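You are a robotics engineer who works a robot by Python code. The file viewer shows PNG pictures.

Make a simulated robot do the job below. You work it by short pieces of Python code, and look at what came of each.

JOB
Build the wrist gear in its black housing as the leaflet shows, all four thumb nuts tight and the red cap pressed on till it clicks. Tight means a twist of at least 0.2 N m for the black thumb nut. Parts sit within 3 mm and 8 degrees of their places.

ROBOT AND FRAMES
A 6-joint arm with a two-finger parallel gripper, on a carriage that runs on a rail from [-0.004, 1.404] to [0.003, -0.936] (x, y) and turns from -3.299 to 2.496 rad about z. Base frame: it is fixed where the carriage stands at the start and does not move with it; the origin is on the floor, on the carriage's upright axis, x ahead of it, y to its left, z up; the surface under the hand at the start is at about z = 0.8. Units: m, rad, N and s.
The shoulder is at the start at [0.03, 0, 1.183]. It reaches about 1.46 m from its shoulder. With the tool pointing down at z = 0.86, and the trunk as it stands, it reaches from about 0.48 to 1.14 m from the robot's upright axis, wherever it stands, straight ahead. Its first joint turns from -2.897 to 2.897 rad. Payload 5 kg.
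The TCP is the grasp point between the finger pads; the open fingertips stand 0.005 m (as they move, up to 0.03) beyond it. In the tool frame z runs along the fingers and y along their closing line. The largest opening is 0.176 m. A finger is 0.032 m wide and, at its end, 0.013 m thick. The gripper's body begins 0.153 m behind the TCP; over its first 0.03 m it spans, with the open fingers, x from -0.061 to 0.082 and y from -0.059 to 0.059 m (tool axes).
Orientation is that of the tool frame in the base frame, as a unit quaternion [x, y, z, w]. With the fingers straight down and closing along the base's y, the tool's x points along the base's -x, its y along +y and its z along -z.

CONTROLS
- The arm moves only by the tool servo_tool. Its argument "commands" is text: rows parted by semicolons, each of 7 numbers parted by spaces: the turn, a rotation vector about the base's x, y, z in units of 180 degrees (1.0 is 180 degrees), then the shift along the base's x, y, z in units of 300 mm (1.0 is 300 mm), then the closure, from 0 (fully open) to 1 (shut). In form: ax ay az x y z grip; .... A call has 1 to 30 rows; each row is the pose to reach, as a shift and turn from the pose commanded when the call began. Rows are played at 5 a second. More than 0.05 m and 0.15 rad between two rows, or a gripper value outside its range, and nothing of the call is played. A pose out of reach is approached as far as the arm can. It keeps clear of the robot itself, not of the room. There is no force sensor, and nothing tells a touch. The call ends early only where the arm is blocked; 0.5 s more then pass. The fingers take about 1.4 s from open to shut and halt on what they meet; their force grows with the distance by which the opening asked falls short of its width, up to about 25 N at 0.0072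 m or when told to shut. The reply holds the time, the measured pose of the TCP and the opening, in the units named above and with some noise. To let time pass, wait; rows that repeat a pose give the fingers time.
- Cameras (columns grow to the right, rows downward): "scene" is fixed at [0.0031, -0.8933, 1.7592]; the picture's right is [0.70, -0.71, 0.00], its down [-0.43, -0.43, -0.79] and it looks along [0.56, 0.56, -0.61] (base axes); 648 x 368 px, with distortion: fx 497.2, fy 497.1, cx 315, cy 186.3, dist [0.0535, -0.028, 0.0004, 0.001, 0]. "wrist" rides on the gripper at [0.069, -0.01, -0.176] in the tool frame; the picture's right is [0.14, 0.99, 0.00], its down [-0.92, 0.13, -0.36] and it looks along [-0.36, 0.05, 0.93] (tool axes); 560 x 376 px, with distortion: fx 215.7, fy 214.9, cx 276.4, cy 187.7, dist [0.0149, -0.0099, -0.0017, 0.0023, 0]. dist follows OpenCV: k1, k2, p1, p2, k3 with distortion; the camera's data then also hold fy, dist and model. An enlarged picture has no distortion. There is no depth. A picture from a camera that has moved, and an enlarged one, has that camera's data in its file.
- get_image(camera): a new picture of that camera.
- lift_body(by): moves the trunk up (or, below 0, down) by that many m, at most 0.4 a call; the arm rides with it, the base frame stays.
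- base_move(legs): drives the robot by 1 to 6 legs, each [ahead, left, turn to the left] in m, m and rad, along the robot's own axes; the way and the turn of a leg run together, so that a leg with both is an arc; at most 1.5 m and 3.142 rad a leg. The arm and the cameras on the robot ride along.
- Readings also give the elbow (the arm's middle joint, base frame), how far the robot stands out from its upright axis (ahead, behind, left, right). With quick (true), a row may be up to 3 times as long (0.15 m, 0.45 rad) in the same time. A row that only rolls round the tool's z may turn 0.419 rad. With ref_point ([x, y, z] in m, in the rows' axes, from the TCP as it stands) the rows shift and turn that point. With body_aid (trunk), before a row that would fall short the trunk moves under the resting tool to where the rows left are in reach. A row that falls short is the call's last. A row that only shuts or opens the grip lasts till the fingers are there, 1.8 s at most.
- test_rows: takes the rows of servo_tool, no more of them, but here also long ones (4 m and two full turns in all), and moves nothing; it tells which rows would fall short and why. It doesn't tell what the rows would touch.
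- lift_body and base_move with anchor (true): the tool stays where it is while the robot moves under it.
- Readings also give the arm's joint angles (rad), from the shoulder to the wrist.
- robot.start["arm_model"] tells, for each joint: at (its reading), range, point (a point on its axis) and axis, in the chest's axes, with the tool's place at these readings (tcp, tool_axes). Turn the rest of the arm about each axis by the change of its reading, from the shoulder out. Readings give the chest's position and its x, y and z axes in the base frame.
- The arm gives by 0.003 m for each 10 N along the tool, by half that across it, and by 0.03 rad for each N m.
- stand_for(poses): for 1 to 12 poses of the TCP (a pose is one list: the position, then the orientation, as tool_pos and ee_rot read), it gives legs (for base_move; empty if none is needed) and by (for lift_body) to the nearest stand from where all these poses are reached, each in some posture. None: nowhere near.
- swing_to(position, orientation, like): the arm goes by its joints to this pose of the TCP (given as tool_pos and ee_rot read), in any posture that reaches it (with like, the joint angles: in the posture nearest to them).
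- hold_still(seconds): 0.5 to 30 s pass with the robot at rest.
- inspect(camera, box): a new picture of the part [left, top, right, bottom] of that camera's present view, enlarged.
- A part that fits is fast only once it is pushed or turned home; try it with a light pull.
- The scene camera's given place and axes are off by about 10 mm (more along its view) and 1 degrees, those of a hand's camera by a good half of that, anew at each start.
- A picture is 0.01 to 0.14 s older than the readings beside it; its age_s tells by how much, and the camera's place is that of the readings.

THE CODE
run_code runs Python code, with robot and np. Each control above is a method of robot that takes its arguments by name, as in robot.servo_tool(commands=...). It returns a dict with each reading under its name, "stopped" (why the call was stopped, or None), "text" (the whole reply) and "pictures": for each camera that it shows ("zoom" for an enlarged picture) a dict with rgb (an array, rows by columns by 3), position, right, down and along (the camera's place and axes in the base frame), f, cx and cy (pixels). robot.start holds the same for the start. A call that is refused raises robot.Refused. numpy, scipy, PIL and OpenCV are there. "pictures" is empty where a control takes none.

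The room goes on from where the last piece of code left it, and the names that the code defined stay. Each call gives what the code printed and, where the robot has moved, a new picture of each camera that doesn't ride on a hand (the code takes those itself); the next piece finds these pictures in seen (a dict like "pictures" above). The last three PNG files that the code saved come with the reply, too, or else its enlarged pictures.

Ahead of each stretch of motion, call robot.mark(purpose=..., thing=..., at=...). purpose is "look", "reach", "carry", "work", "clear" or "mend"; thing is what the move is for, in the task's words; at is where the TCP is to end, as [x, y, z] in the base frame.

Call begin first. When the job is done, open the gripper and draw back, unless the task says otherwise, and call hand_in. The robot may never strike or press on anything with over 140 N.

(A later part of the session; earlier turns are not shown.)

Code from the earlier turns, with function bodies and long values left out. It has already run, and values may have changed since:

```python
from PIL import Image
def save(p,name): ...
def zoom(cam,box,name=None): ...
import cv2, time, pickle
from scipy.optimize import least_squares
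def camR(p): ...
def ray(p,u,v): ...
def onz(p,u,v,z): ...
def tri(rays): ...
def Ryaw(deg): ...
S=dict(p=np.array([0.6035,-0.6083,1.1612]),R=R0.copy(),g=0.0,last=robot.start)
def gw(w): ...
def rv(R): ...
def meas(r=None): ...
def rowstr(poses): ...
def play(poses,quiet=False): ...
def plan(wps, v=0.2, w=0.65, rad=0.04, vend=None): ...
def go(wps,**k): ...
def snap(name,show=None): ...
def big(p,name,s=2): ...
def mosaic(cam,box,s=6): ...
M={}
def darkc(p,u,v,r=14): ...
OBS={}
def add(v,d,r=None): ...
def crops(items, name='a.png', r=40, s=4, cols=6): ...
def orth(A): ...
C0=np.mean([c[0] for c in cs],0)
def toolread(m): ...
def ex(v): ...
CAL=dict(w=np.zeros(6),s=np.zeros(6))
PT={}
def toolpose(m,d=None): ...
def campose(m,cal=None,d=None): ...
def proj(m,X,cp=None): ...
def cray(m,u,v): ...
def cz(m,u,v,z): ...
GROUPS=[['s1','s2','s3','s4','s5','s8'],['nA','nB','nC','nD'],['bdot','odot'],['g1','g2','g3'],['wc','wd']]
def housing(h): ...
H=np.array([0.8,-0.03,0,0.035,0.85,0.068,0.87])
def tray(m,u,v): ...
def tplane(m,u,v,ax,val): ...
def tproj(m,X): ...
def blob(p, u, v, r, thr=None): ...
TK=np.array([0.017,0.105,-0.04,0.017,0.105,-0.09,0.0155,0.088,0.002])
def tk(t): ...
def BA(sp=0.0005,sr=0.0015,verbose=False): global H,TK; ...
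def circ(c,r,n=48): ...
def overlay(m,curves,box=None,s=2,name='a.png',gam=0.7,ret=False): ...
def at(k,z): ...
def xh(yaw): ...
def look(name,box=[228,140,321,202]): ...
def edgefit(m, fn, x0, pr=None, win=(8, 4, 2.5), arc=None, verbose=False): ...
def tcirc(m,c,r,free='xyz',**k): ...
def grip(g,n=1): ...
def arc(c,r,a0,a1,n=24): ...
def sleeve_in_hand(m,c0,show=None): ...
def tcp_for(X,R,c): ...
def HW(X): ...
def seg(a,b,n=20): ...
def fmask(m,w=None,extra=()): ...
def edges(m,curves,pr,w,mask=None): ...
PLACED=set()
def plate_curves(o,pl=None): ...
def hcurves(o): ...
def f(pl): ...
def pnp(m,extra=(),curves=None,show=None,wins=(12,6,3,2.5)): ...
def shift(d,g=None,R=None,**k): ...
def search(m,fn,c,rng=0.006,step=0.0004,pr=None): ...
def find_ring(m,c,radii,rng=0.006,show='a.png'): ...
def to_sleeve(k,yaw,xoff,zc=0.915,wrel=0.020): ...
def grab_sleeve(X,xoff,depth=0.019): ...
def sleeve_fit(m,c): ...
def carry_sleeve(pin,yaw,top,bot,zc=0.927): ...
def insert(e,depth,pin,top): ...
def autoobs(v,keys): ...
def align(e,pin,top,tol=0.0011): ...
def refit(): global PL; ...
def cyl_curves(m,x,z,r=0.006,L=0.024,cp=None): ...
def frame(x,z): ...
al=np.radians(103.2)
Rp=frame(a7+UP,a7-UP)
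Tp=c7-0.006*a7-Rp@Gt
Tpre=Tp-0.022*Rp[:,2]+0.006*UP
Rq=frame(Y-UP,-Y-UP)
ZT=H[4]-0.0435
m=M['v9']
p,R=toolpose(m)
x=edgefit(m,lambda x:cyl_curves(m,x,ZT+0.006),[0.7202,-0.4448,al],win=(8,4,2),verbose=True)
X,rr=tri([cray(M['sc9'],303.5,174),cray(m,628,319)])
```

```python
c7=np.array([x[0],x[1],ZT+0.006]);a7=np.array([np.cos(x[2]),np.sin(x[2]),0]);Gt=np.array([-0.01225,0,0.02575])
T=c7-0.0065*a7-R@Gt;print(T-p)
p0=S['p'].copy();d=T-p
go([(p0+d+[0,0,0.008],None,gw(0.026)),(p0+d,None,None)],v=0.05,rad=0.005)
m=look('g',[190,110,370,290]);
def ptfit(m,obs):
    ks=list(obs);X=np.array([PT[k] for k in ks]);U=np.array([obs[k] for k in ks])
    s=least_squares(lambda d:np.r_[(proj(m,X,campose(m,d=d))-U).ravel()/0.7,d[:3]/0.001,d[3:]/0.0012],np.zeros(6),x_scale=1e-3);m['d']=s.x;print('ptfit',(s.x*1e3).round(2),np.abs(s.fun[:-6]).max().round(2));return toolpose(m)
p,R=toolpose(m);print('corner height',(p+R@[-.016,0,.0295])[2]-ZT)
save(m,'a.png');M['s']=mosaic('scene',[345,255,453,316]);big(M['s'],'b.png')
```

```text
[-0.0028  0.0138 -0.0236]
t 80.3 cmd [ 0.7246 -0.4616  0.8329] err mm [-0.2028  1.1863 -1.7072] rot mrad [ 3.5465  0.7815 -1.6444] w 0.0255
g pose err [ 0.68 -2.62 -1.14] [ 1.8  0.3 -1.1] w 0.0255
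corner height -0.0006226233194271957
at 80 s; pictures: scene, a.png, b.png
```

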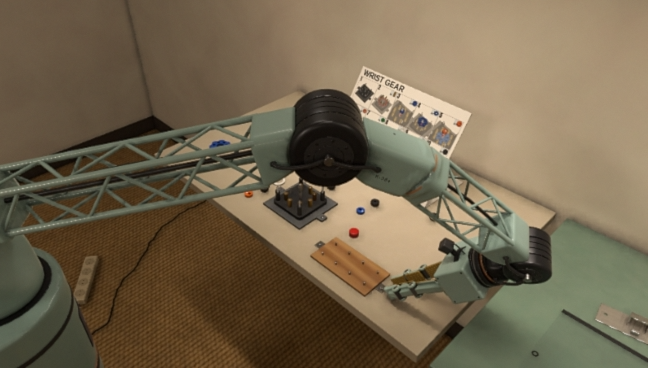

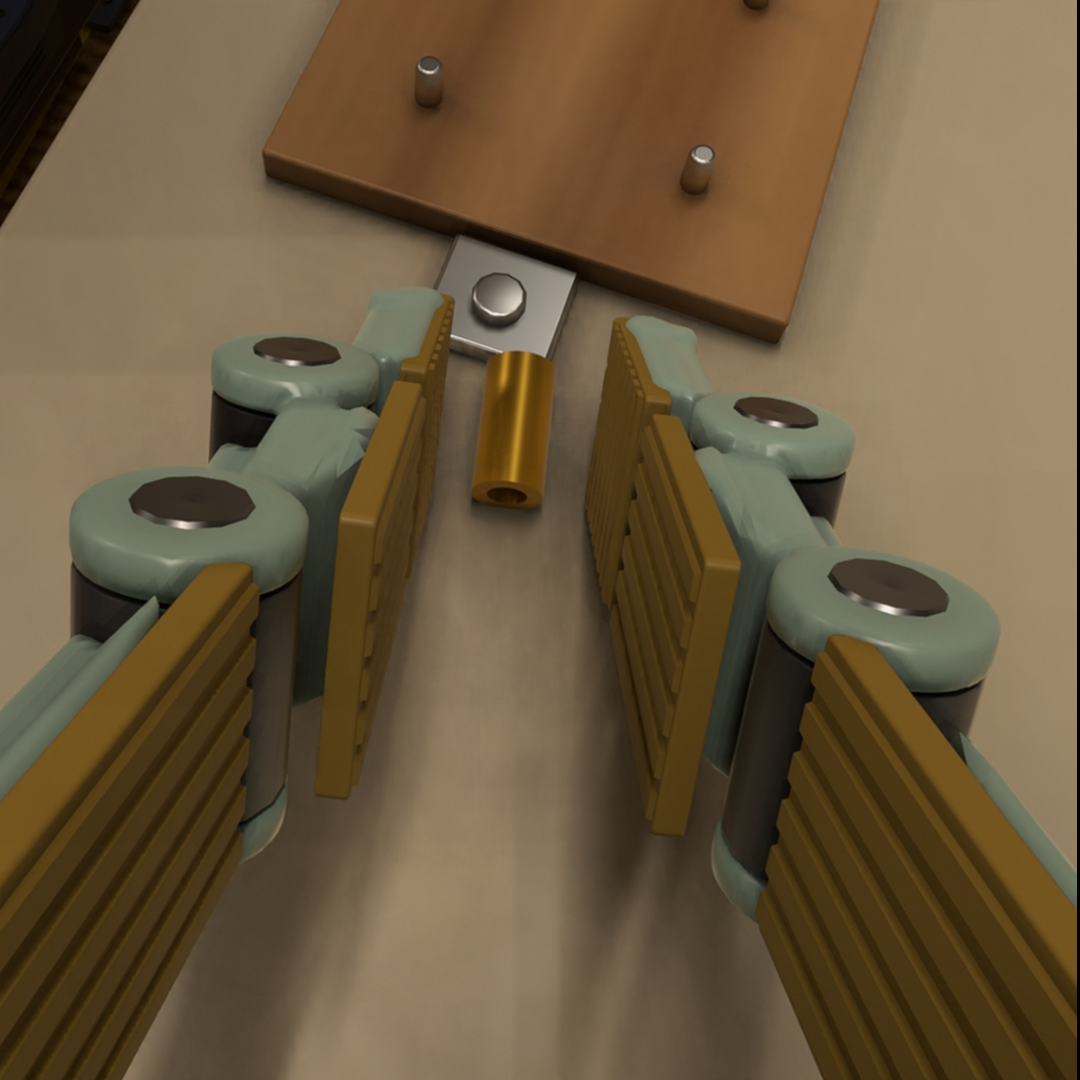

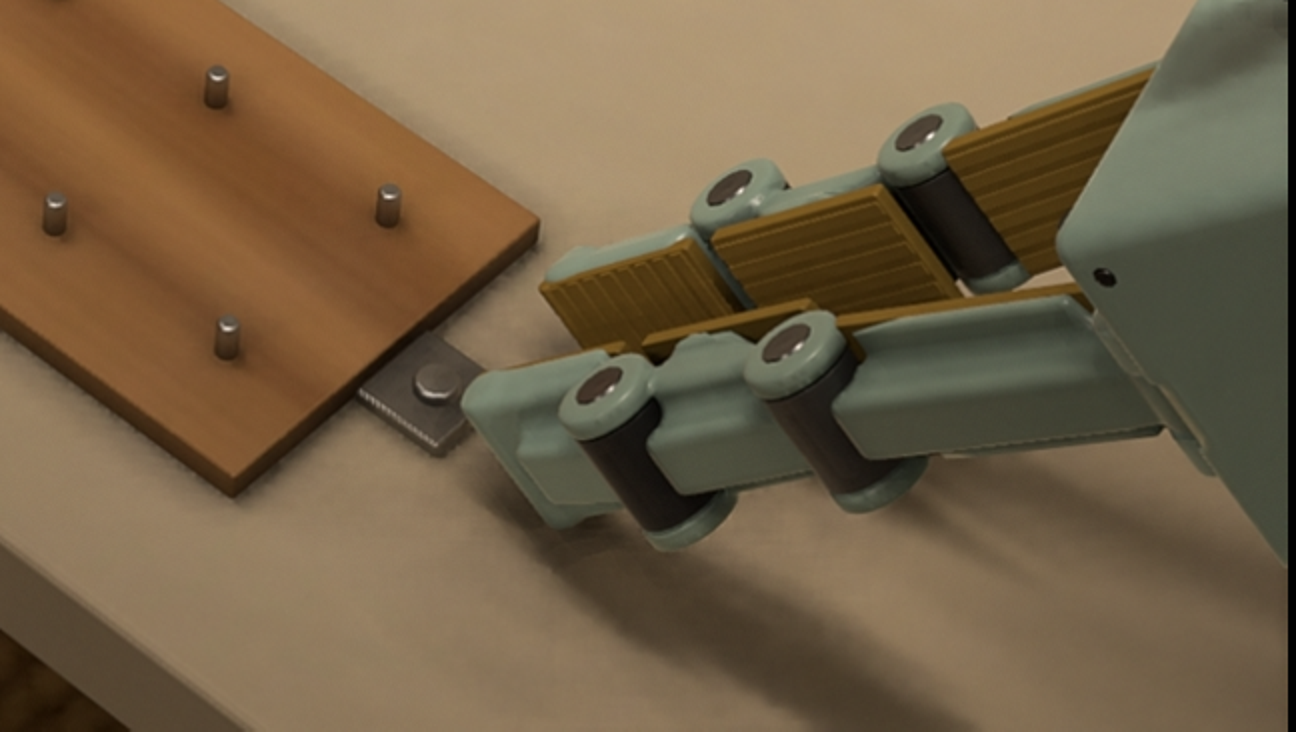

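```python
p,R=ptfit(m,dict(g4=(428.7,64),g5=(702.5,153.5),bL=(498.7,295.5)));print('corner height',(p+R@[-.016,0,.0295])[2]-ZT)
x=edgefit(m,lambda x:cyl_curves(m,x,ZT+0.006),x,win=(8,4,2),verbose=True)
c7=np.array([x[0],x[1],ZT+0.006]);a7=np.array([np.cos(x[2]),np.sin(x[2]),0]);ct=R.T@(c7-p);at_=R.T@a7;print(ct,at_)
grip(1.0)
m=look('g',[228,140,321,202])
def tcyl(c,a,r=0.006,L=0.024):
    o=C0+CAL['w'][:3];a=a/np.linalg.norm(a);v=o-c;v=v-a*(v@a);v/=np.linalg.norm(v);n=np.cross(a,v)
    out=[seg(c-a*L/2+s*n*r,c+a*L/2+s*n*r,16) for s in (-1,1)]
    t=np.linspace(0,2*np.pi,37)[:,None];out+=[c-a*L/2+rr*(np.cos(t)*n+np.sin(t)*v) for rr in (r,0.0033)]
    t=np.linspace(0.2,np.pi-0.2,25)[:,None];out.append(c+a*L/2+r*(np.cos(t)*n+np.sin(t)*v));return out
def toverlay(m,curves,**k):
    p,R=toolpose(m);return overlay(m,[p+c@R.T for c in curves],**k)
toverlay(m,tcyl(ct,at_),box=(180,100,400,360),s=4)
```

```text
ptfit [ 0.7   1.47  0.19 -0.12  0.01 -0.19] 1.46
corner height -0.00043013453221762976
fit n 63 / 90 med 0.52 inl 39
[-0.0058 -0.0009  0.0307] [ 0.7059 -0.007   0.7083]
t 81.0 cmd [ 0.7246 -0.4616  0.8329] err mm [-0.2028  1.1863 -1.7072] rot mrad [ 3.5465  0.7815 -1.6444] w 0.0113
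g pose err [ 0.59 -2.66 -1.16] [ 1.5  0.3 -1.2] w 0.0113
at 81 s; pictures: scene, a.png
```

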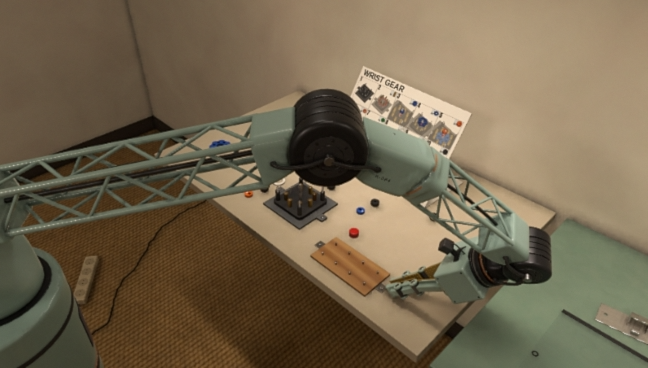

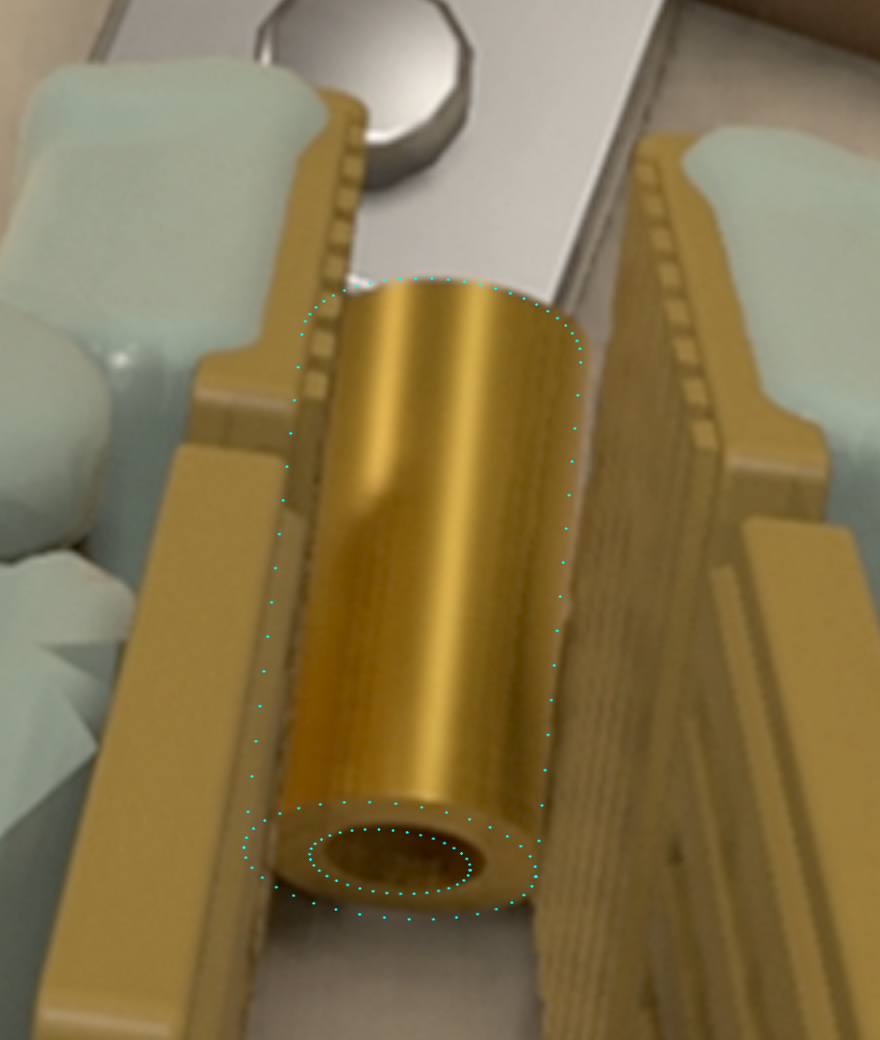

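```python
ct=ct*[1,0,1]+[0,-0.0002,0];at_=at_*[1,0,1];at_/=np.linalg.norm(at_)
bt=ct+0.012*at_
Tq=PT['p90']+[0,0,0.010]-Rq@bt;print(Tq)
robot.mark(purpose='carry',thing='brass sleeve',at=(Tq-[0,0,0.024]).tolist())
go([(S['p']+[0,0,0.07],None,None),([Tq[0],Tq[1],0.95],Rq,None),(Tq,None,None)],v=0.22,rad=0.03)
m=look('v10',[170,95,380,270]);save(m,'a.png')
M['sc10']=mosaic('scene',[248,150,356,229]);big(M['sc10'],'b.png')
```

```text
[0.7889 0.0232 0.8833]
t 85.1 cmd [0.7889 0.0232 0.8833] err mm [-1.1605  0.7724 -1.7459] rot mrad [1.7994 1.6236 3.9198] w 0.0113
v10 pose err [ 0.4  -0.13  0.38] [-1.   2.9  4. ] w 0.0113
at 85 s; pictures: scene, a.png, b.png
```

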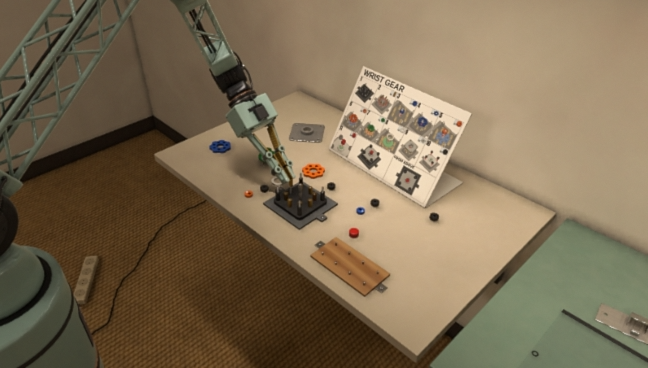

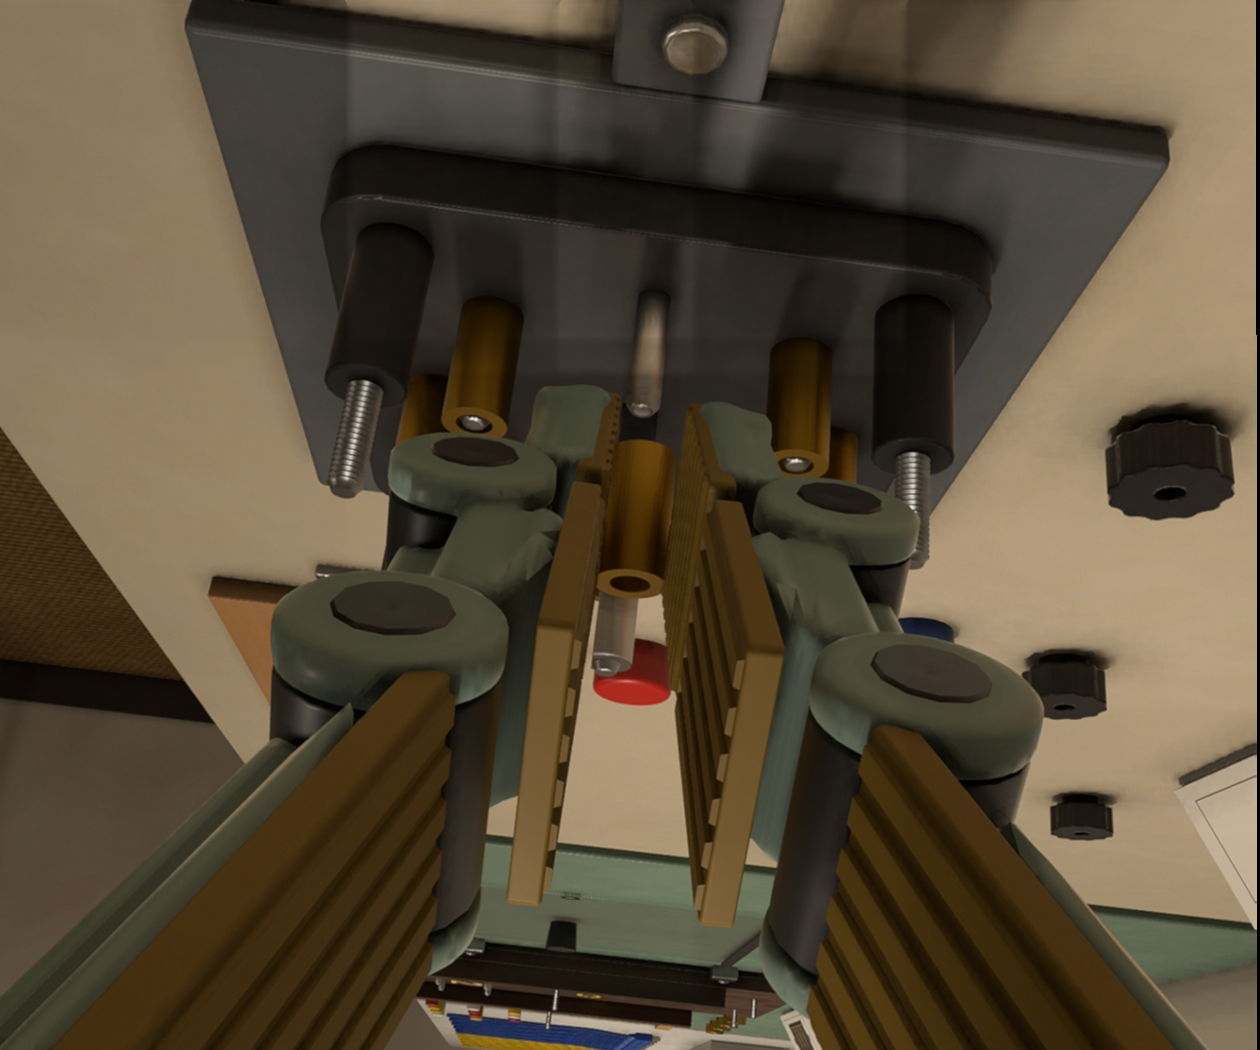

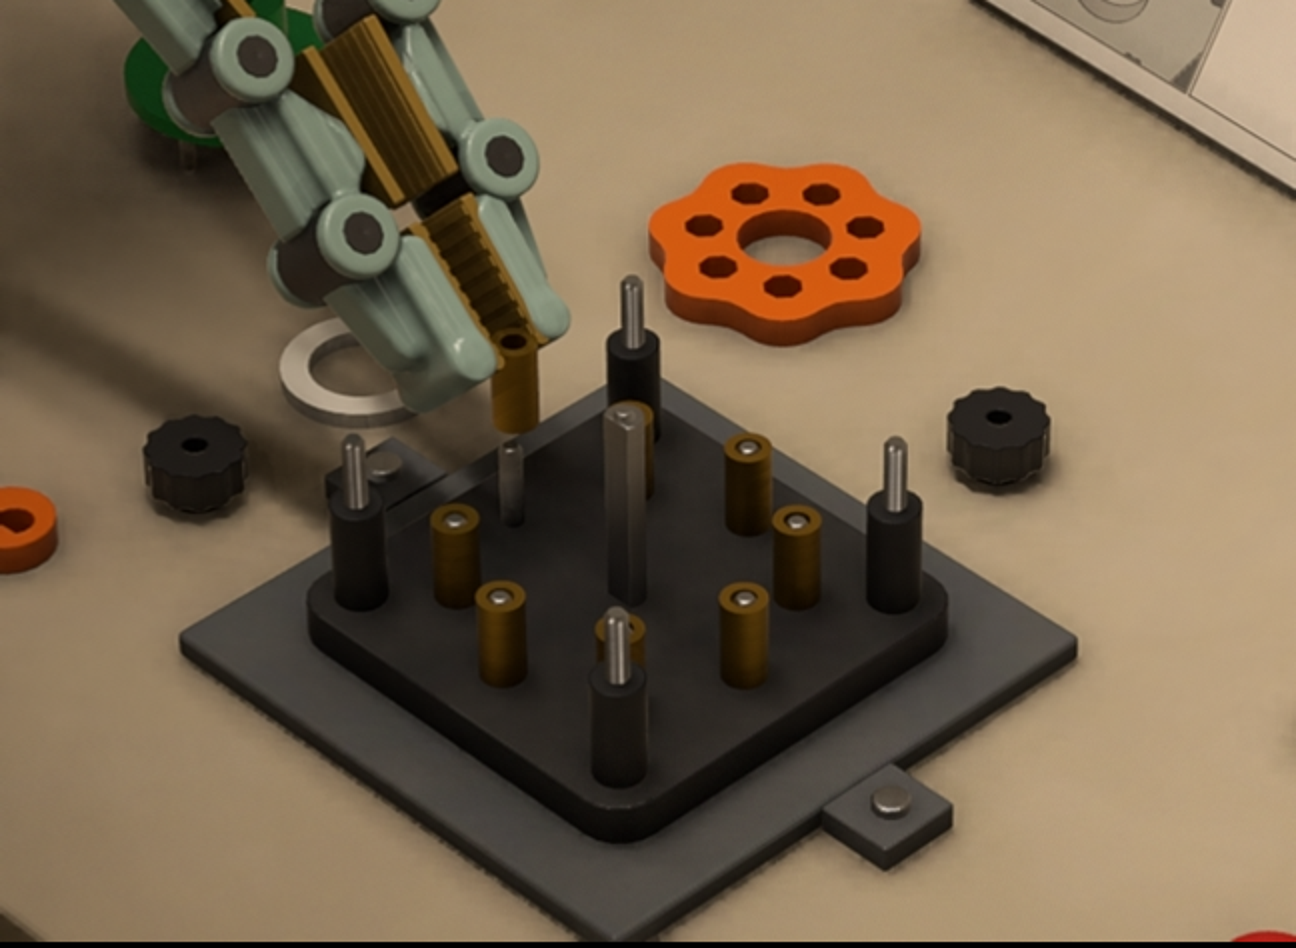

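```python
add('v10',dict(nD=(1169,493)),r=20);add('v10',dict(nA=(1064,707),nB=(1078,831),bH2=(695,48),p90=(642,411.5),p135=(473,424),p45=(795,465),t135=(343,491.5),knob=(606,670)))
crops([(k,M['v10'],*OBS['v10'][k]) for k in OBS['v10']],'b.png',r=30,s=4,cols=5)
refit();ZT=H[4]-0.0435
def multifit(ms,fn,x0,wins=(8,4,2),masks=None,prior=None):
    x=np.array(x0,float)
    for w in wins:
        E=[(m,)+edges(m,fn(x,m),lambda X:proj(m,X),w,masks[i] if masks else None) for i,m in enumerate(ms)]
        def f(x): return np.concatenate([((np.vstack([proj(m,c) for c in fn(x,m)])-tg)*n).sum(1)[ok] for m,tg,n,ok in E]+([prior(x)] if prior else []))
        s=least_squares(f,x,loss='cauchy',f_scale=0.6,x_scale=1e-3);x=s.x
    print('multifit n',len(s.fun),'med %.2f'%np.median(np.abs(s.fun)));return x
def upcyl(m,b,a,r=0.006,L=0.024,ri=0.0033,span=1.0):
    o=campose(m)[0];a=np.array(a,float);a/=np.linalg.norm(a);v=o-b;v=v-a*(v@a);v/=np.linalg.norm(v);n=np.cross(a,v)
    out=[seg(b+s*n*r,b+a*L*span+s*n*r,14) for s in (-1,1)]
    t=np.linspace(0,2*np.pi,31)[:,None]
    if ri: out+=[b+a*L+ri*(np.cos(t)*n+np.sin(t)*v)]
    t=np.linspace(0.2,np.pi-0.2,21)[:,None];out+=[b+h*a+r*(np.cos(t)*n+np.sin(t)*v) for h in (0,L)];return out
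m=M['v10'];p,R=toolpose(m)
fn=lambda x,m:upcyl(m,x[:3],[x[3],x[4],1])
x=multifit([m,M['sc10']],fn,np.r_[p+R@bt,0,0],wins=(5,3,2));print((x[:3]-PT['p90'])*1e3,x[3:],(p+R@bt-PT['p90'])*1e3)
Image.fromarray(np.hstack([overlay(m,fn(x,m)+[circ(PT['p90'],0.0016,12)],(560,380,720,620),4,ret=True),overlay(M['sc10'],fn(x,M['sc10'])+[circ(PT['p90'],0.0016,12)],(215,150,295,270),8,ret=True)])).save('a.png')
```

```text
v1 rms 0.37 {} [ 0.63 -0.47  0.14  0.51 -0.13  0.27]
sc1 rms 0.42 {} 
v2 rms 0.43 {} [-0.19  0.09 -0.25 -0.55 -0.35  0.02]
v3 rms 0.64 {} [-0.49  0.31 -0.37  0.79  1.2   0.43]
v4 rms 0.35 {} [-0.67 -0.81  0.08 -0.   -0.43 -0.81]
v5 rms 0.26 {} [ 0.14 -0.82 -0.08  0.1  -0.32  0.94]
v6 rms 0.31 {} [ 0.28  0.26  0.71 -0.26  0.24 -0.15]
v7 rms 0.35 {} [ 0.45  1.46 -0.11  0.28  0.15 -0.24]
v9 rms 0.23 {} [-0.61  0.27  0.75  0.57  0.17  0.04]
v10 rms 0.56 {} [ 0.39 -0.13 -0.82 -0.24 -1.48 -0.02]
w [-4.4   0.93  1.55  3.17  3.82  5.3 ] +- [0.34 0.22 1.09 0.76 0.86 0.89]
s [ 9.73  0.39 -3.77 -4.2   1.25 12.83] +- [1.9  1.97 2.54 0.86 0.97 1.09]
H [ 0.7887 -0.0445  0.0053  0.042   0.8442  0.066   0.8692] [0.36 0.37 1.05 0.09 0.81 0.14 0.83]
TK [ 0.0176  0.106  -0.0412  0.0174  0.1073 -0.0911  0.0159  0.0885  0.0036]
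PL [0.0797 0.8075] 0.32353827120664175
multifit n 164 med 0.40
[ 0.735  -1.0105  8.5227] [0.0192 0.0149] [ 1.0208 -0.2652  9.1204]
at 85 s; pictures: b.png, a.png
```

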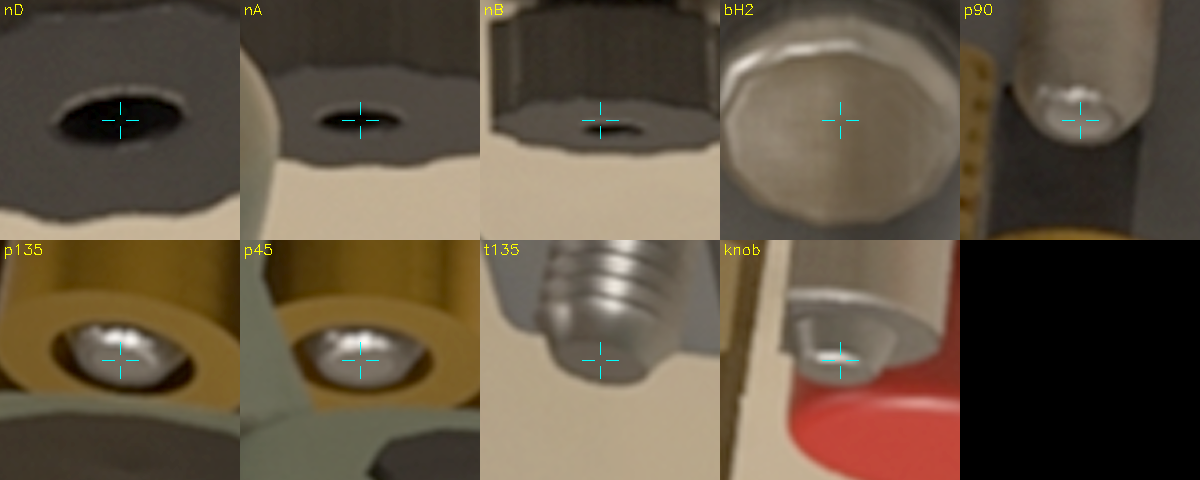

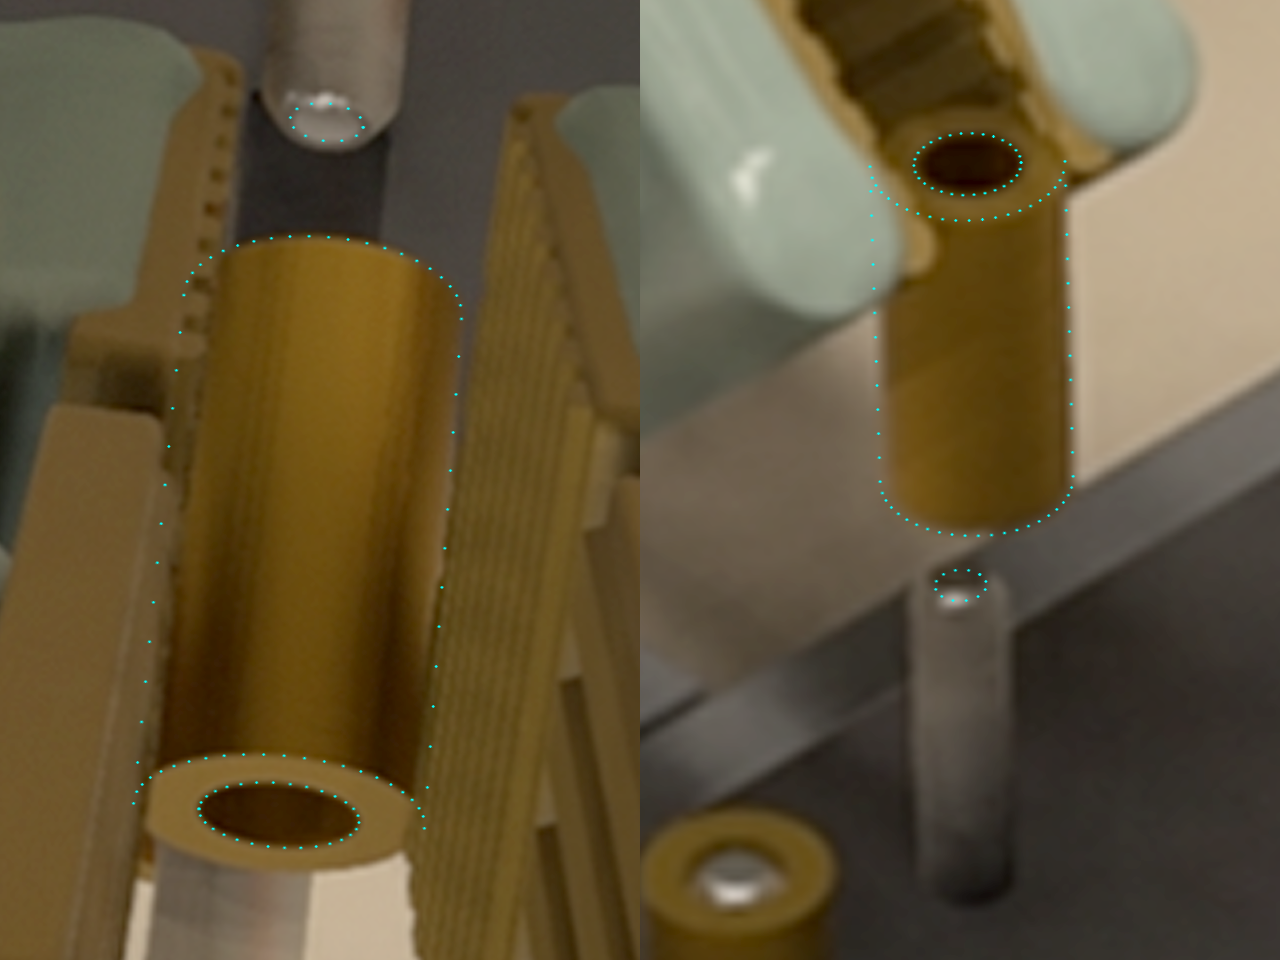

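```python
add('v10',dict(nD=(1169,492.5),nB=(1081,833.5),bH2=(694.8,51.5),p135=(473.8,425),p45=(795,466),t135=(343.3,492),knob=(605.5,672.5)))
xs=x.copy();d=np.array([-0.0008,0.0008,-0.007]);shift(d,v=0.04)
def chk():
    m=look('h',[170,95,380,270]);ms=mosaic('scene',[248,150,356,211]);M['s']=ms
    cur=[circ(at('t%d'%a,H[4]+0.006),0.0065,30) for a in (45,135)]+[circ(at(k,H[4]),0.006,30) for k in ('p45','p135')]+[arc(at(k,H[4]-0.024),0.006,20,160) for k in ('p45','p135')]+[arc(at(k,H[4]-0.024),0.0065,20,160) for k in ('t45','t135')]+plate_curves(campose(m)[0])
    pnp(m,curves=cur);return m,ms
m,ms=chk();x=multifit([m,ms],fn,xs+np.r_[d,0,0],wins=(7,4,2));print((x[:3]-PT['p90'])*1e3,x[3:])
Image.fromarray(np.hstack([overlay(m,fn(x,m)+[circ(PT['p90'],0.0016,12)],(560,380,720,620),4,ret=True),overlay(ms,fn(x,ms)+[circ(PT['p90'],0.0016,12)],(215,150,295,270),8,ret=True)])).save('a.png')
```

```text
t 85.8 cmd [0.7881 0.024  0.8763] err mm [ 0.5395  1.0724 -1.5459] rot mrad [1.7994 1.6236 3.9198] w 0.0113
h pose err [ 0.21 -0.26 -0.26] [0.4 4.1 0.6] w 0.0113
pnp n 209 med 0.25 d [ 0.91  0.18  0.18  0.52 -1.38  0.84] true-cmd [ 1.11 -0.08 -0.09] [0.9 2.7 1.4]
multifit n 171 med 0.41
[ 0.0662 -0.0314  1.7885] [0.0242 0.0127]
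at 86 s; pictures: scene, a.png
```

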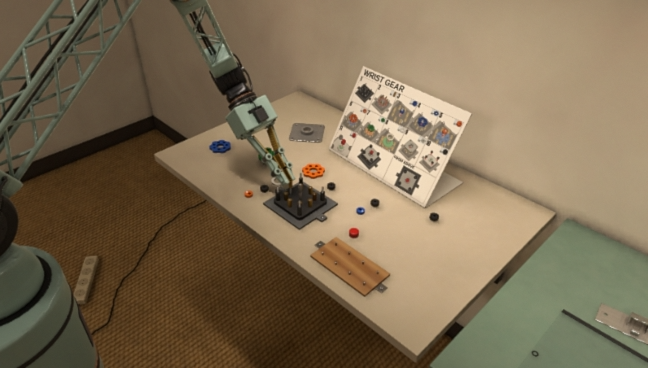

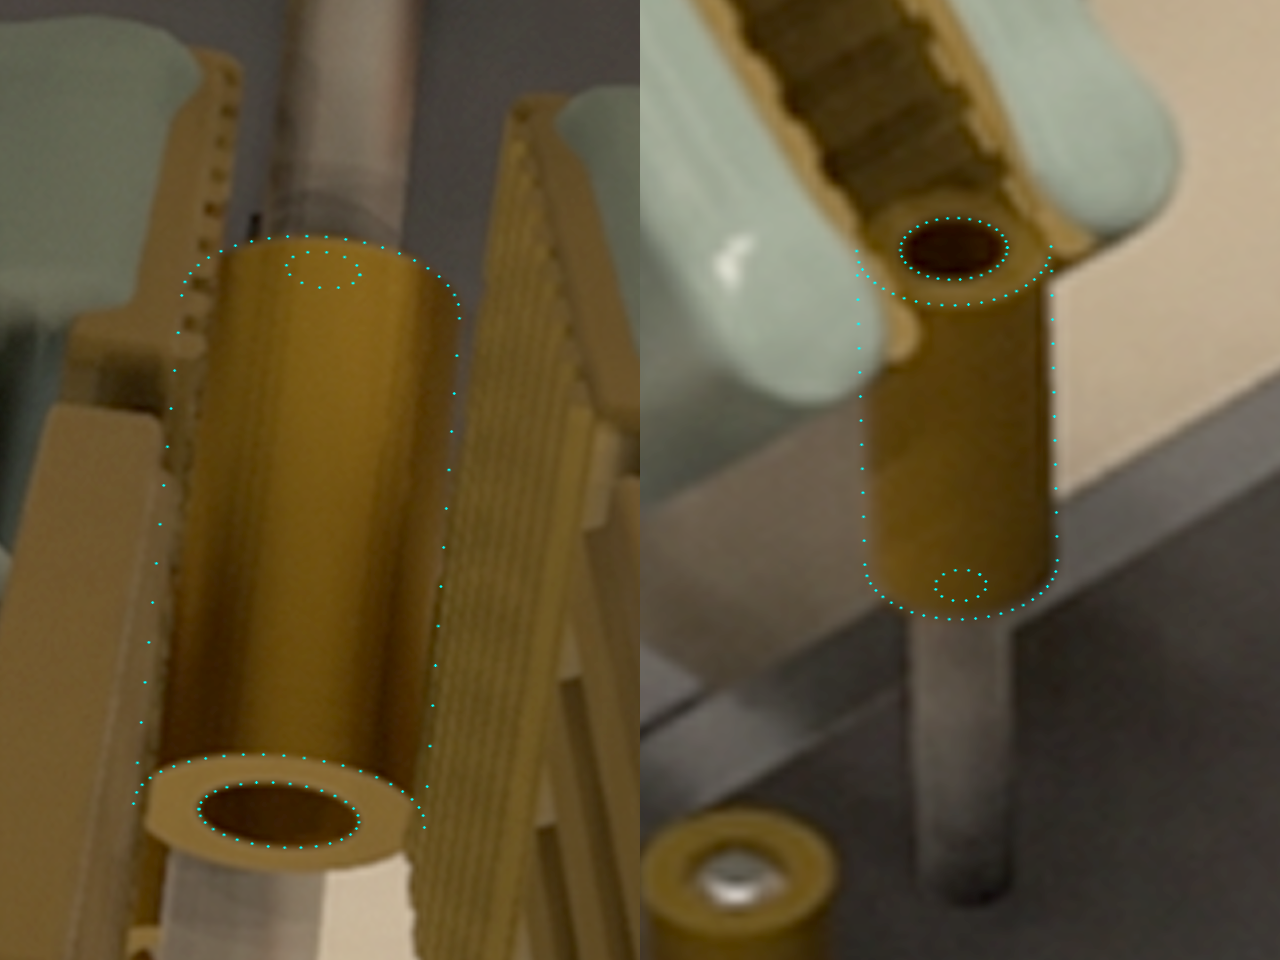

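```python
xs=x.copy();d=np.array([-0.0002,-0.0001,-0.0168]);shift(d,v=0.04)
m,ms=chk();x=multifit([m,ms],fn,xs+np.r_[d,0,0],wins=(7,4,2));print((x[:3]-PT['p90'])*1e3,x[3:]);save(ms,'b.png')
def ortho(m,c,half,res=0.00005,gam=0.7,grid=None):
    # top view on the plane z=c[2]; x to the right, y up
    n=int(2*half/res);g=(np.arange(n)-n/2)*res;X=np.stack(np.broadcast_arrays(c[0]+g[None,:],c[1]-g[:,None],np.array(c[2])),-1)
    q=proj(m,X).astype(np.float32);im=cv2.remap(m['rgb'],q[...,0],q[...,1],cv2.INTER_CUBIC);im=(255*(im/255.)**gam).astype(np.uint8)
    if grid:
        for a in np.arange(-int(half/grid),int(half/grid)+1)*grid:
            for b in np.arange(-int(half/grid),int(half/grid)+1)*grid: cv2.circle(im,(int(n/2+a/res),int(n/2+b/res)),1 if a or b else 3,(0,255,255),-1)
    return im
print(PT['knob'],PT['bdot'],PT['odot'])
zs=PT['knob'][2]-0.002
Image.fromarray(np.vstack([np.hstack([ortho(M[v],np.r_[H[:2],zs],0.008,0.00004,grid=0.001) for v in ('v5','v6','v7')]),np.hstack([ortho(M[v],np.r_[c,PT['bdot'][2]],0.016,0.00008,grid=0.002) for v,c in (('v2',(0.890,-0.194)),('v1',(0.890,-0.194)),('v2',(0.709,0.101)))])])).save('a.png')
```

```text
t 87.1 cmd [0.7879 0.0239 0.8595] err mm [-0.6605  0.5724  0.4541] rot mrad [3.1068 1.8483 0.7656] w 0.0113
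h pose err [ 1.04 -0.04  1.26] [0.2 3.8 3.5] w 0.0113
pnp n 175 med 0.22 d [-0.23 -0.09 -0.08  0.72 -1.23 -0.32] true-cmd [ 0.81 -0.13  1.18] [1.  2.5 3.2]
multifit n 167 med 0.37
[ -0.2701  -0.1014 -13.7327] [0.0185 0.0096]
[ 0.7888 -0.0445  0.8779] [ 0.8916 -0.2001  0.81  ] [0.7059 0.1071 0.81  ]
at 87 s; pictures: scene, b.png, a.png
```

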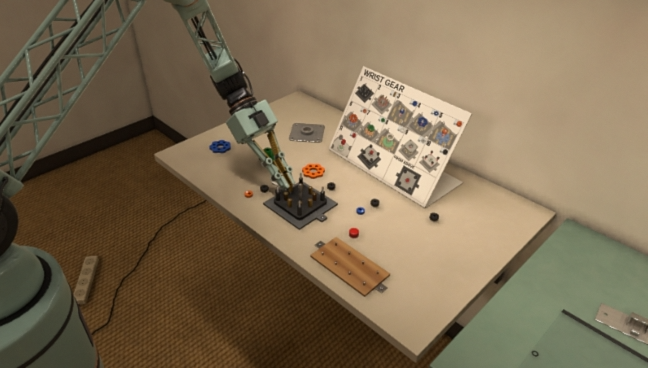

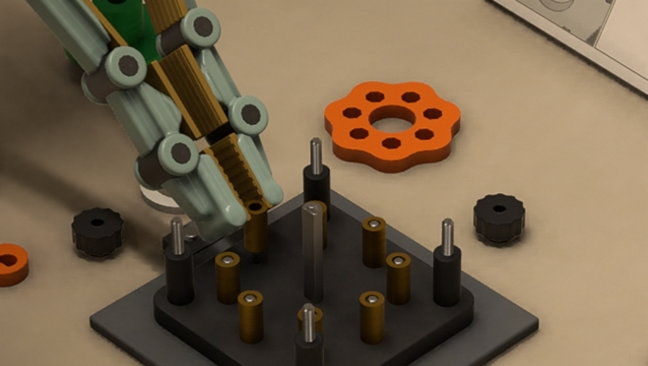

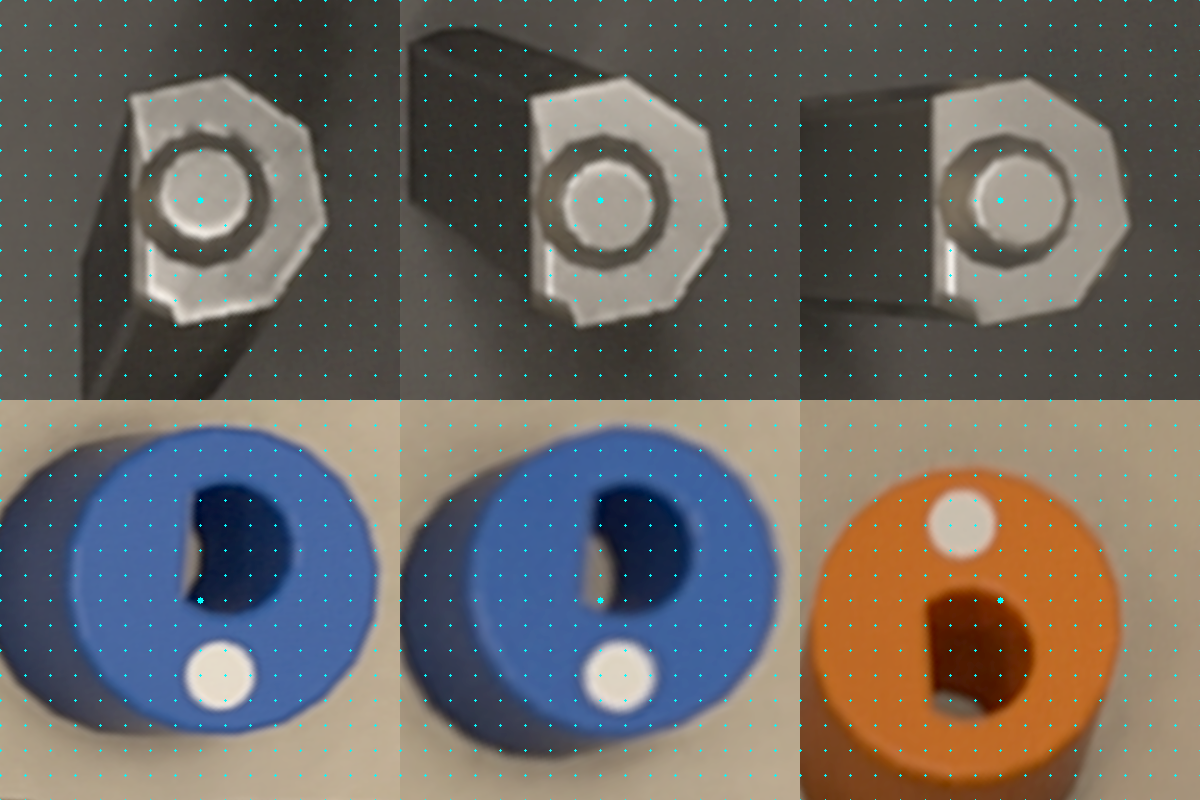

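```python
refit();ZT=H[4]-0.044;ZF=H[4]-0.024
def dshape(c,ang,r=0.0053,fl=0.003,n=40):
    # D outline, flat facing direction ang+180
    t0=np.arccos(-fl/r);t=np.linspace(-t0+0.1,t0-0.1,n);ca,sa=np.cos(ang),np.sin(ang);Rz=np.array([[ca,-sa,0],[sa,ca,0],[0,0,1]])
    h=np.sqrt(r*r-fl*fl)*0.85
    return [np.array(c)+np.stack([r*np.cos(t),r*np.sin(t),0*t],1)@Rz.T,np.array(c)+seg((-fl,h,0),(-fl,-h,0),20)@Rz.T]
CAM=dict(r=0.0053,fl=0.003,R=0.0123,e=0.0025,de=0.0102,dr=0.0027)
def camcur(x,z,sg,P=None):
    P=P or CAM;c=np.array([x[0],x[1],z]);ey=sg*np.array([-np.sin(x[2]),np.cos(x[2]),0])
    return dshape(c,x[2],P['r'],P['fl'])+[circ(c+P['e']*ey,P['R'],60),circ(c+P['de']*ey,P['dr'],24)]
zc=PT['bdot'][2]
xb=multifit([M['v2'],M['v1']],lambda x,m:camcur(x,zc,-1),[0.8921,-0.1899,-0.07],wins=(5,3,2));print(xb,np.degrees(xb[2]))
robot.mark(purpose='clear',thing='brass sleeve',at=(S['p']+[0,0.02,0.06]).tolist())
play([(S['p'],S['R'],gw(0.018))],quiet=True);PLACED.add('p90')
yawb=-90+np.degrees(xb[2]-H[2]);cb=np.array([xb[0],xb[1]-0.0025,zc])
T=np.r_[cb[:2],ZT+0.031+0.022]
robot.mark(purpose='reach',thing='blue cam',at=[T[0],T[1],ZT+0.031])
go([(S['p']+[0,0.008,0.08],None,None),([T[0],T[1],0.925],Ryaw(yawb),gw(0.042)),(T,None,None)],v=0.2,rad=0.03)
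m=look('gb',[200,120,350,215]);x=multifit([m],lambda x,m:camcur(x,zc,-1),xb,wins=(12,6,3,2));print(x,np.degrees(x[2]));overlay(m,camcur(x,zc,-1),None,1.5)
M['s']=mosaic('scene',[248,168,356,229]);save(M['s'],'b.png')
```

```text
v1 rms 0.36 {} [ 0.72 -0.35  0.32  0.14 -0.5   0.49]
sc1 rms 0.42 {} 
v2 rms 0.42 {} [-0.13  0.13 -0.2  -0.48 -0.21  0.09]
v3 rms 0.64 {} [-0.51  0.29 -0.32  0.87  0.95  0.41]
v4 rms 0.36 {} [-0.68 -0.83  0.04  0.13 -0.48 -0.76]
v5 rms 0.25 {} [ 0.09 -0.89 -0.23  0.37 -0.54  0.94]
v6 rms 0.30 {} [ 0.24  0.16  0.61 -0.47 -0.1  -0.07]
v7 rms 0.37 {} [ 0.42  1.37 -0.25  0.43  0.11 -0.19]
v9 rms 0.22 {} [-0.54  0.26  0.75  0.56  0.15  0.04]
v10 rms 0.45 {} [ 0.33 -0.04 -0.69  1.06 -1.54 -0.57]
w [-4.59  0.98  1.33  3.41  4.76  5.43] +- [0.34 0.22 1.09 0.76 0.87 0.89]
s [ 9.95  0.71 -2.41 -4.92  1.75 12.85] +- [1.9  1.96 2.54 0.86 0.98 1.09]
H [ 0.7887 -0.0446  0.0052  0.0419  0.8443  0.066   0.8694] [0.36 0.37 1.05 0.09 0.8  0.14 0.83]
TK [ 0.0175  0.1061 -0.0413  0.0173  0.1073 -0.0912  0.0158  0.0885  0.0034]
PL [0.0797 0.8075] 0.3400807363312379
multifit n 279 med 0.23
[ 0.8921 -0.19   -0.0491] -2.812543647798322
t 90.6 cmd [ 0.8921 -0.1925  0.8533] err mm [ 0.1063  0.0558 -2.3457] rot mrad [1.5297 4.2048 1.9554] w 0.0414
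gb pose err [-1.28 -0.65 -1.28] [-2.2  2.9  3.8] w 0.0414
multifit n 108 med 0.37
[ 0.8905 -0.1897 -0.0681] -3.9032711361643493
at 91 s; pictures: scene, a.png, b.png
```

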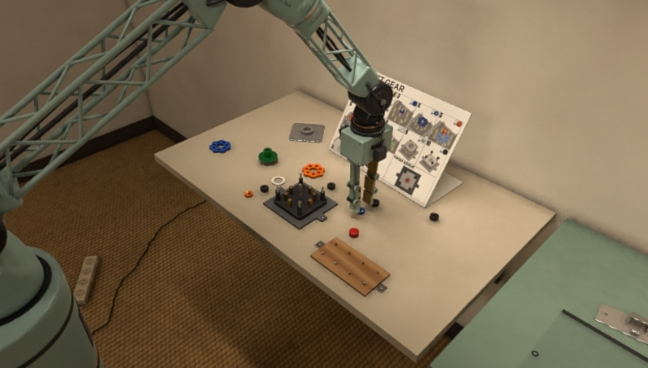

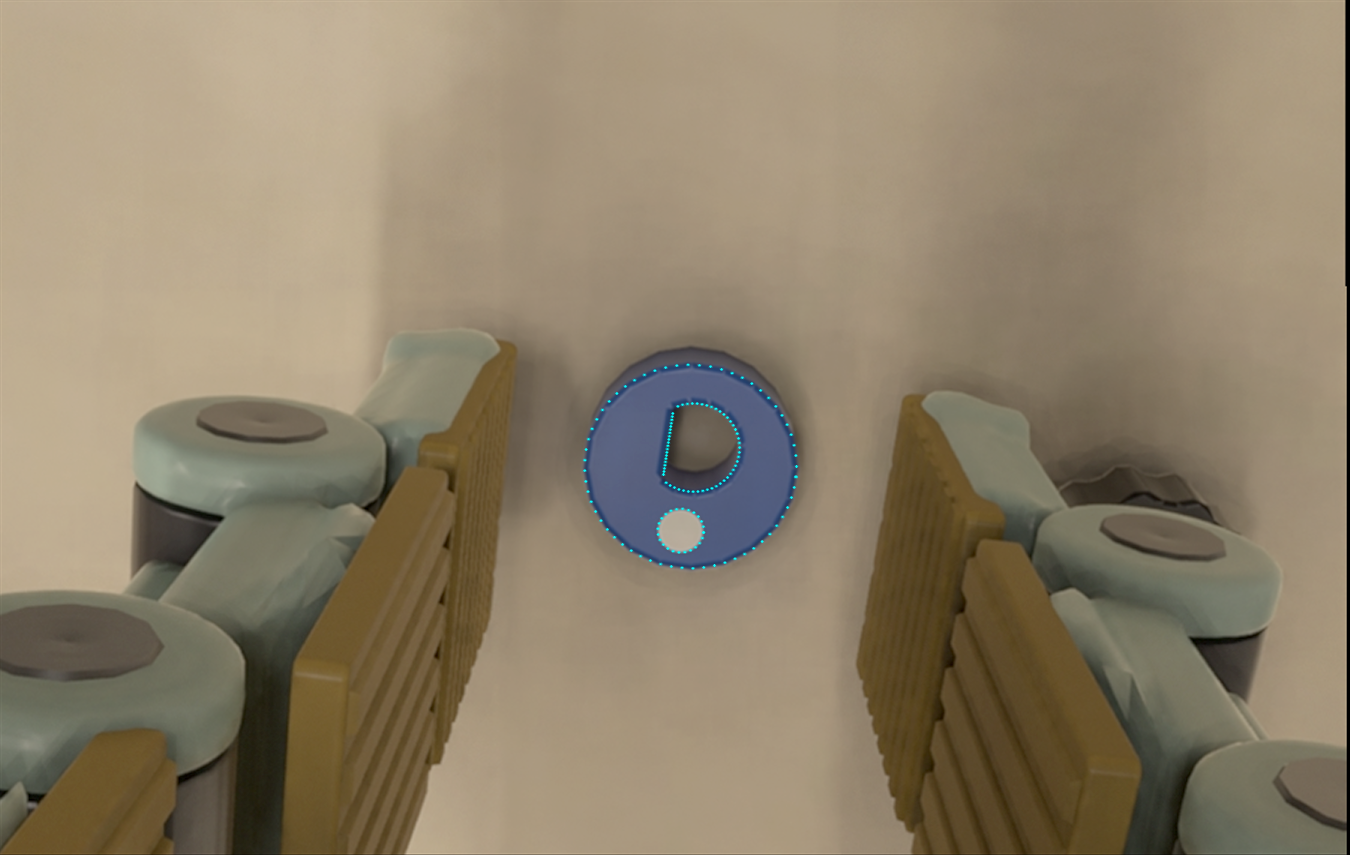

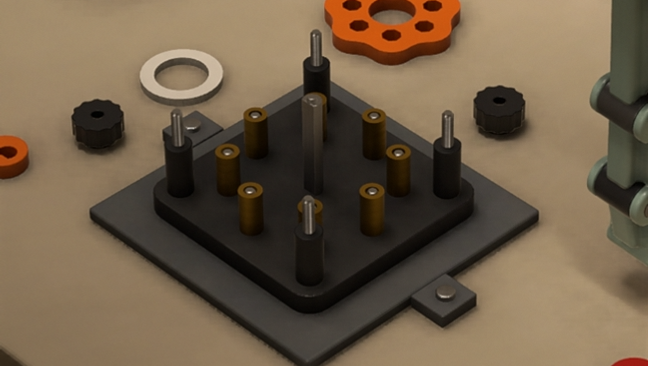

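```python
def grab_cam(m,x,sg,name):
    p,R=toolpose(m);c=np.array([x[0]-sg*0.0025*np.sin(x[2]),x[1]+sg*0.0025*np.cos(x[2]),zc])
    T=np.r_[c[:2]-(R@[0,0,0.02])[:2],ZT+0.0315];d=T-p
    robot.mark(purpose='reach',thing=name,at=T.tolist())
    shift(d,v=0.07,g=gw(0.036));grip(1.0)
    m=look('g',[215,140,335,205]);p,R=toolpose(m)
    c1,_,_=search(m,lambda c:camcur([c[0],c[1],x[2]],zc,sg),[x[0],x[1],zc],0.004)
    x=multifit([m],lambda x,m:camcur(x,zc,sg),[c1[0],c1[1],x[2]],wins=(4,2));overlay(m,camcur(x,zc,sg),None,1.5,'b.png')
    ct=R.T@(np.array([x[0],x[1],zc])-p);ft=R.T@np.array([np.cos(x[2]),np.sin(x[2]),0]);print('cam in hand',ct*1e3,ft);return ct,ft
ct,ft=grab_cam(m,x,-1,'blue cam')
ZSH=PT['knob'][2]-0.002
def yaw_for(ft,ang): 
    v=Ryaw(0)@ft;return (np.degrees(ang-np.arctan2(v[1],v[0]))+180)%360-180
def carry_cam(ct,ft,name,zend):
    yw=yaw_for(ft,H[2]);R=Ryaw(yw);T=np.r_[H[:2],ZSH+0.010+0.005]-R@ct-[0.0005,0,0];print(yw,T)
    robot.mark(purpose='carry',thing=name,at=[T[0],T[1],zend])
    go([([S['p'][0],S['p'][1],T[2]+0.02],None,None),(T+[0,0,0.018],R,None),(T,None,None)],v=0.18,rad=0.025)
carry_cam(ct,ft,'blue cam',0.855)
m=look('h',[170,95,380,270]);p,R=pnp(m,extra=[circ(ct,0.014)]);save(m,'a.png')
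M['s']=mosaic('scene',[248,150,356,211]);big(M['s'],'c.png')
```

```text
t 91.8 cmd [ 0.8917 -0.1915  0.8331] err mm [0.4947 0.4619 0.3745] rot mrad [1.5297 4.2048 1.9554] w 0.05
t 92.5 cmd [ 0.8917 -0.1915  0.8331] err mm [0.4947 0.4619 0.0745] rot mrad [1.5297 4.2048 1.9554] w 0.025
g pose err [ 0.81 -2.04  0.91] [-0.5  5.4  4.3] w 0.025
multifit n 130 med 0.54
cam in hand [ 2.2777 -0.2089 24.0413] [-0.0146  0.9999 -0.0053]
-88.86512959682271 [ 0.7884 -0.0469  0.9153]
t 95.2 cmd [ 0.7884 -0.0469  0.9153] err mm [-0.0153  1.1962  0.132 ] rot mrad [ 1.4283 -1.4003 -2.8345] w 0.025
h pose err [-0.93 -1.04 -0.31] [ 2.3  0.9 -3.1] w 0.025
pnp n 318 med 0.49 d [ 0.61 -0.07  0.65 -0.03  0.2  -0.16] true-cmd [-0.31 -1.11  0.34] [ 2.3  1.1 -3.3]
at 95 s; pictures: scene, b.png, a.png, c.png
```

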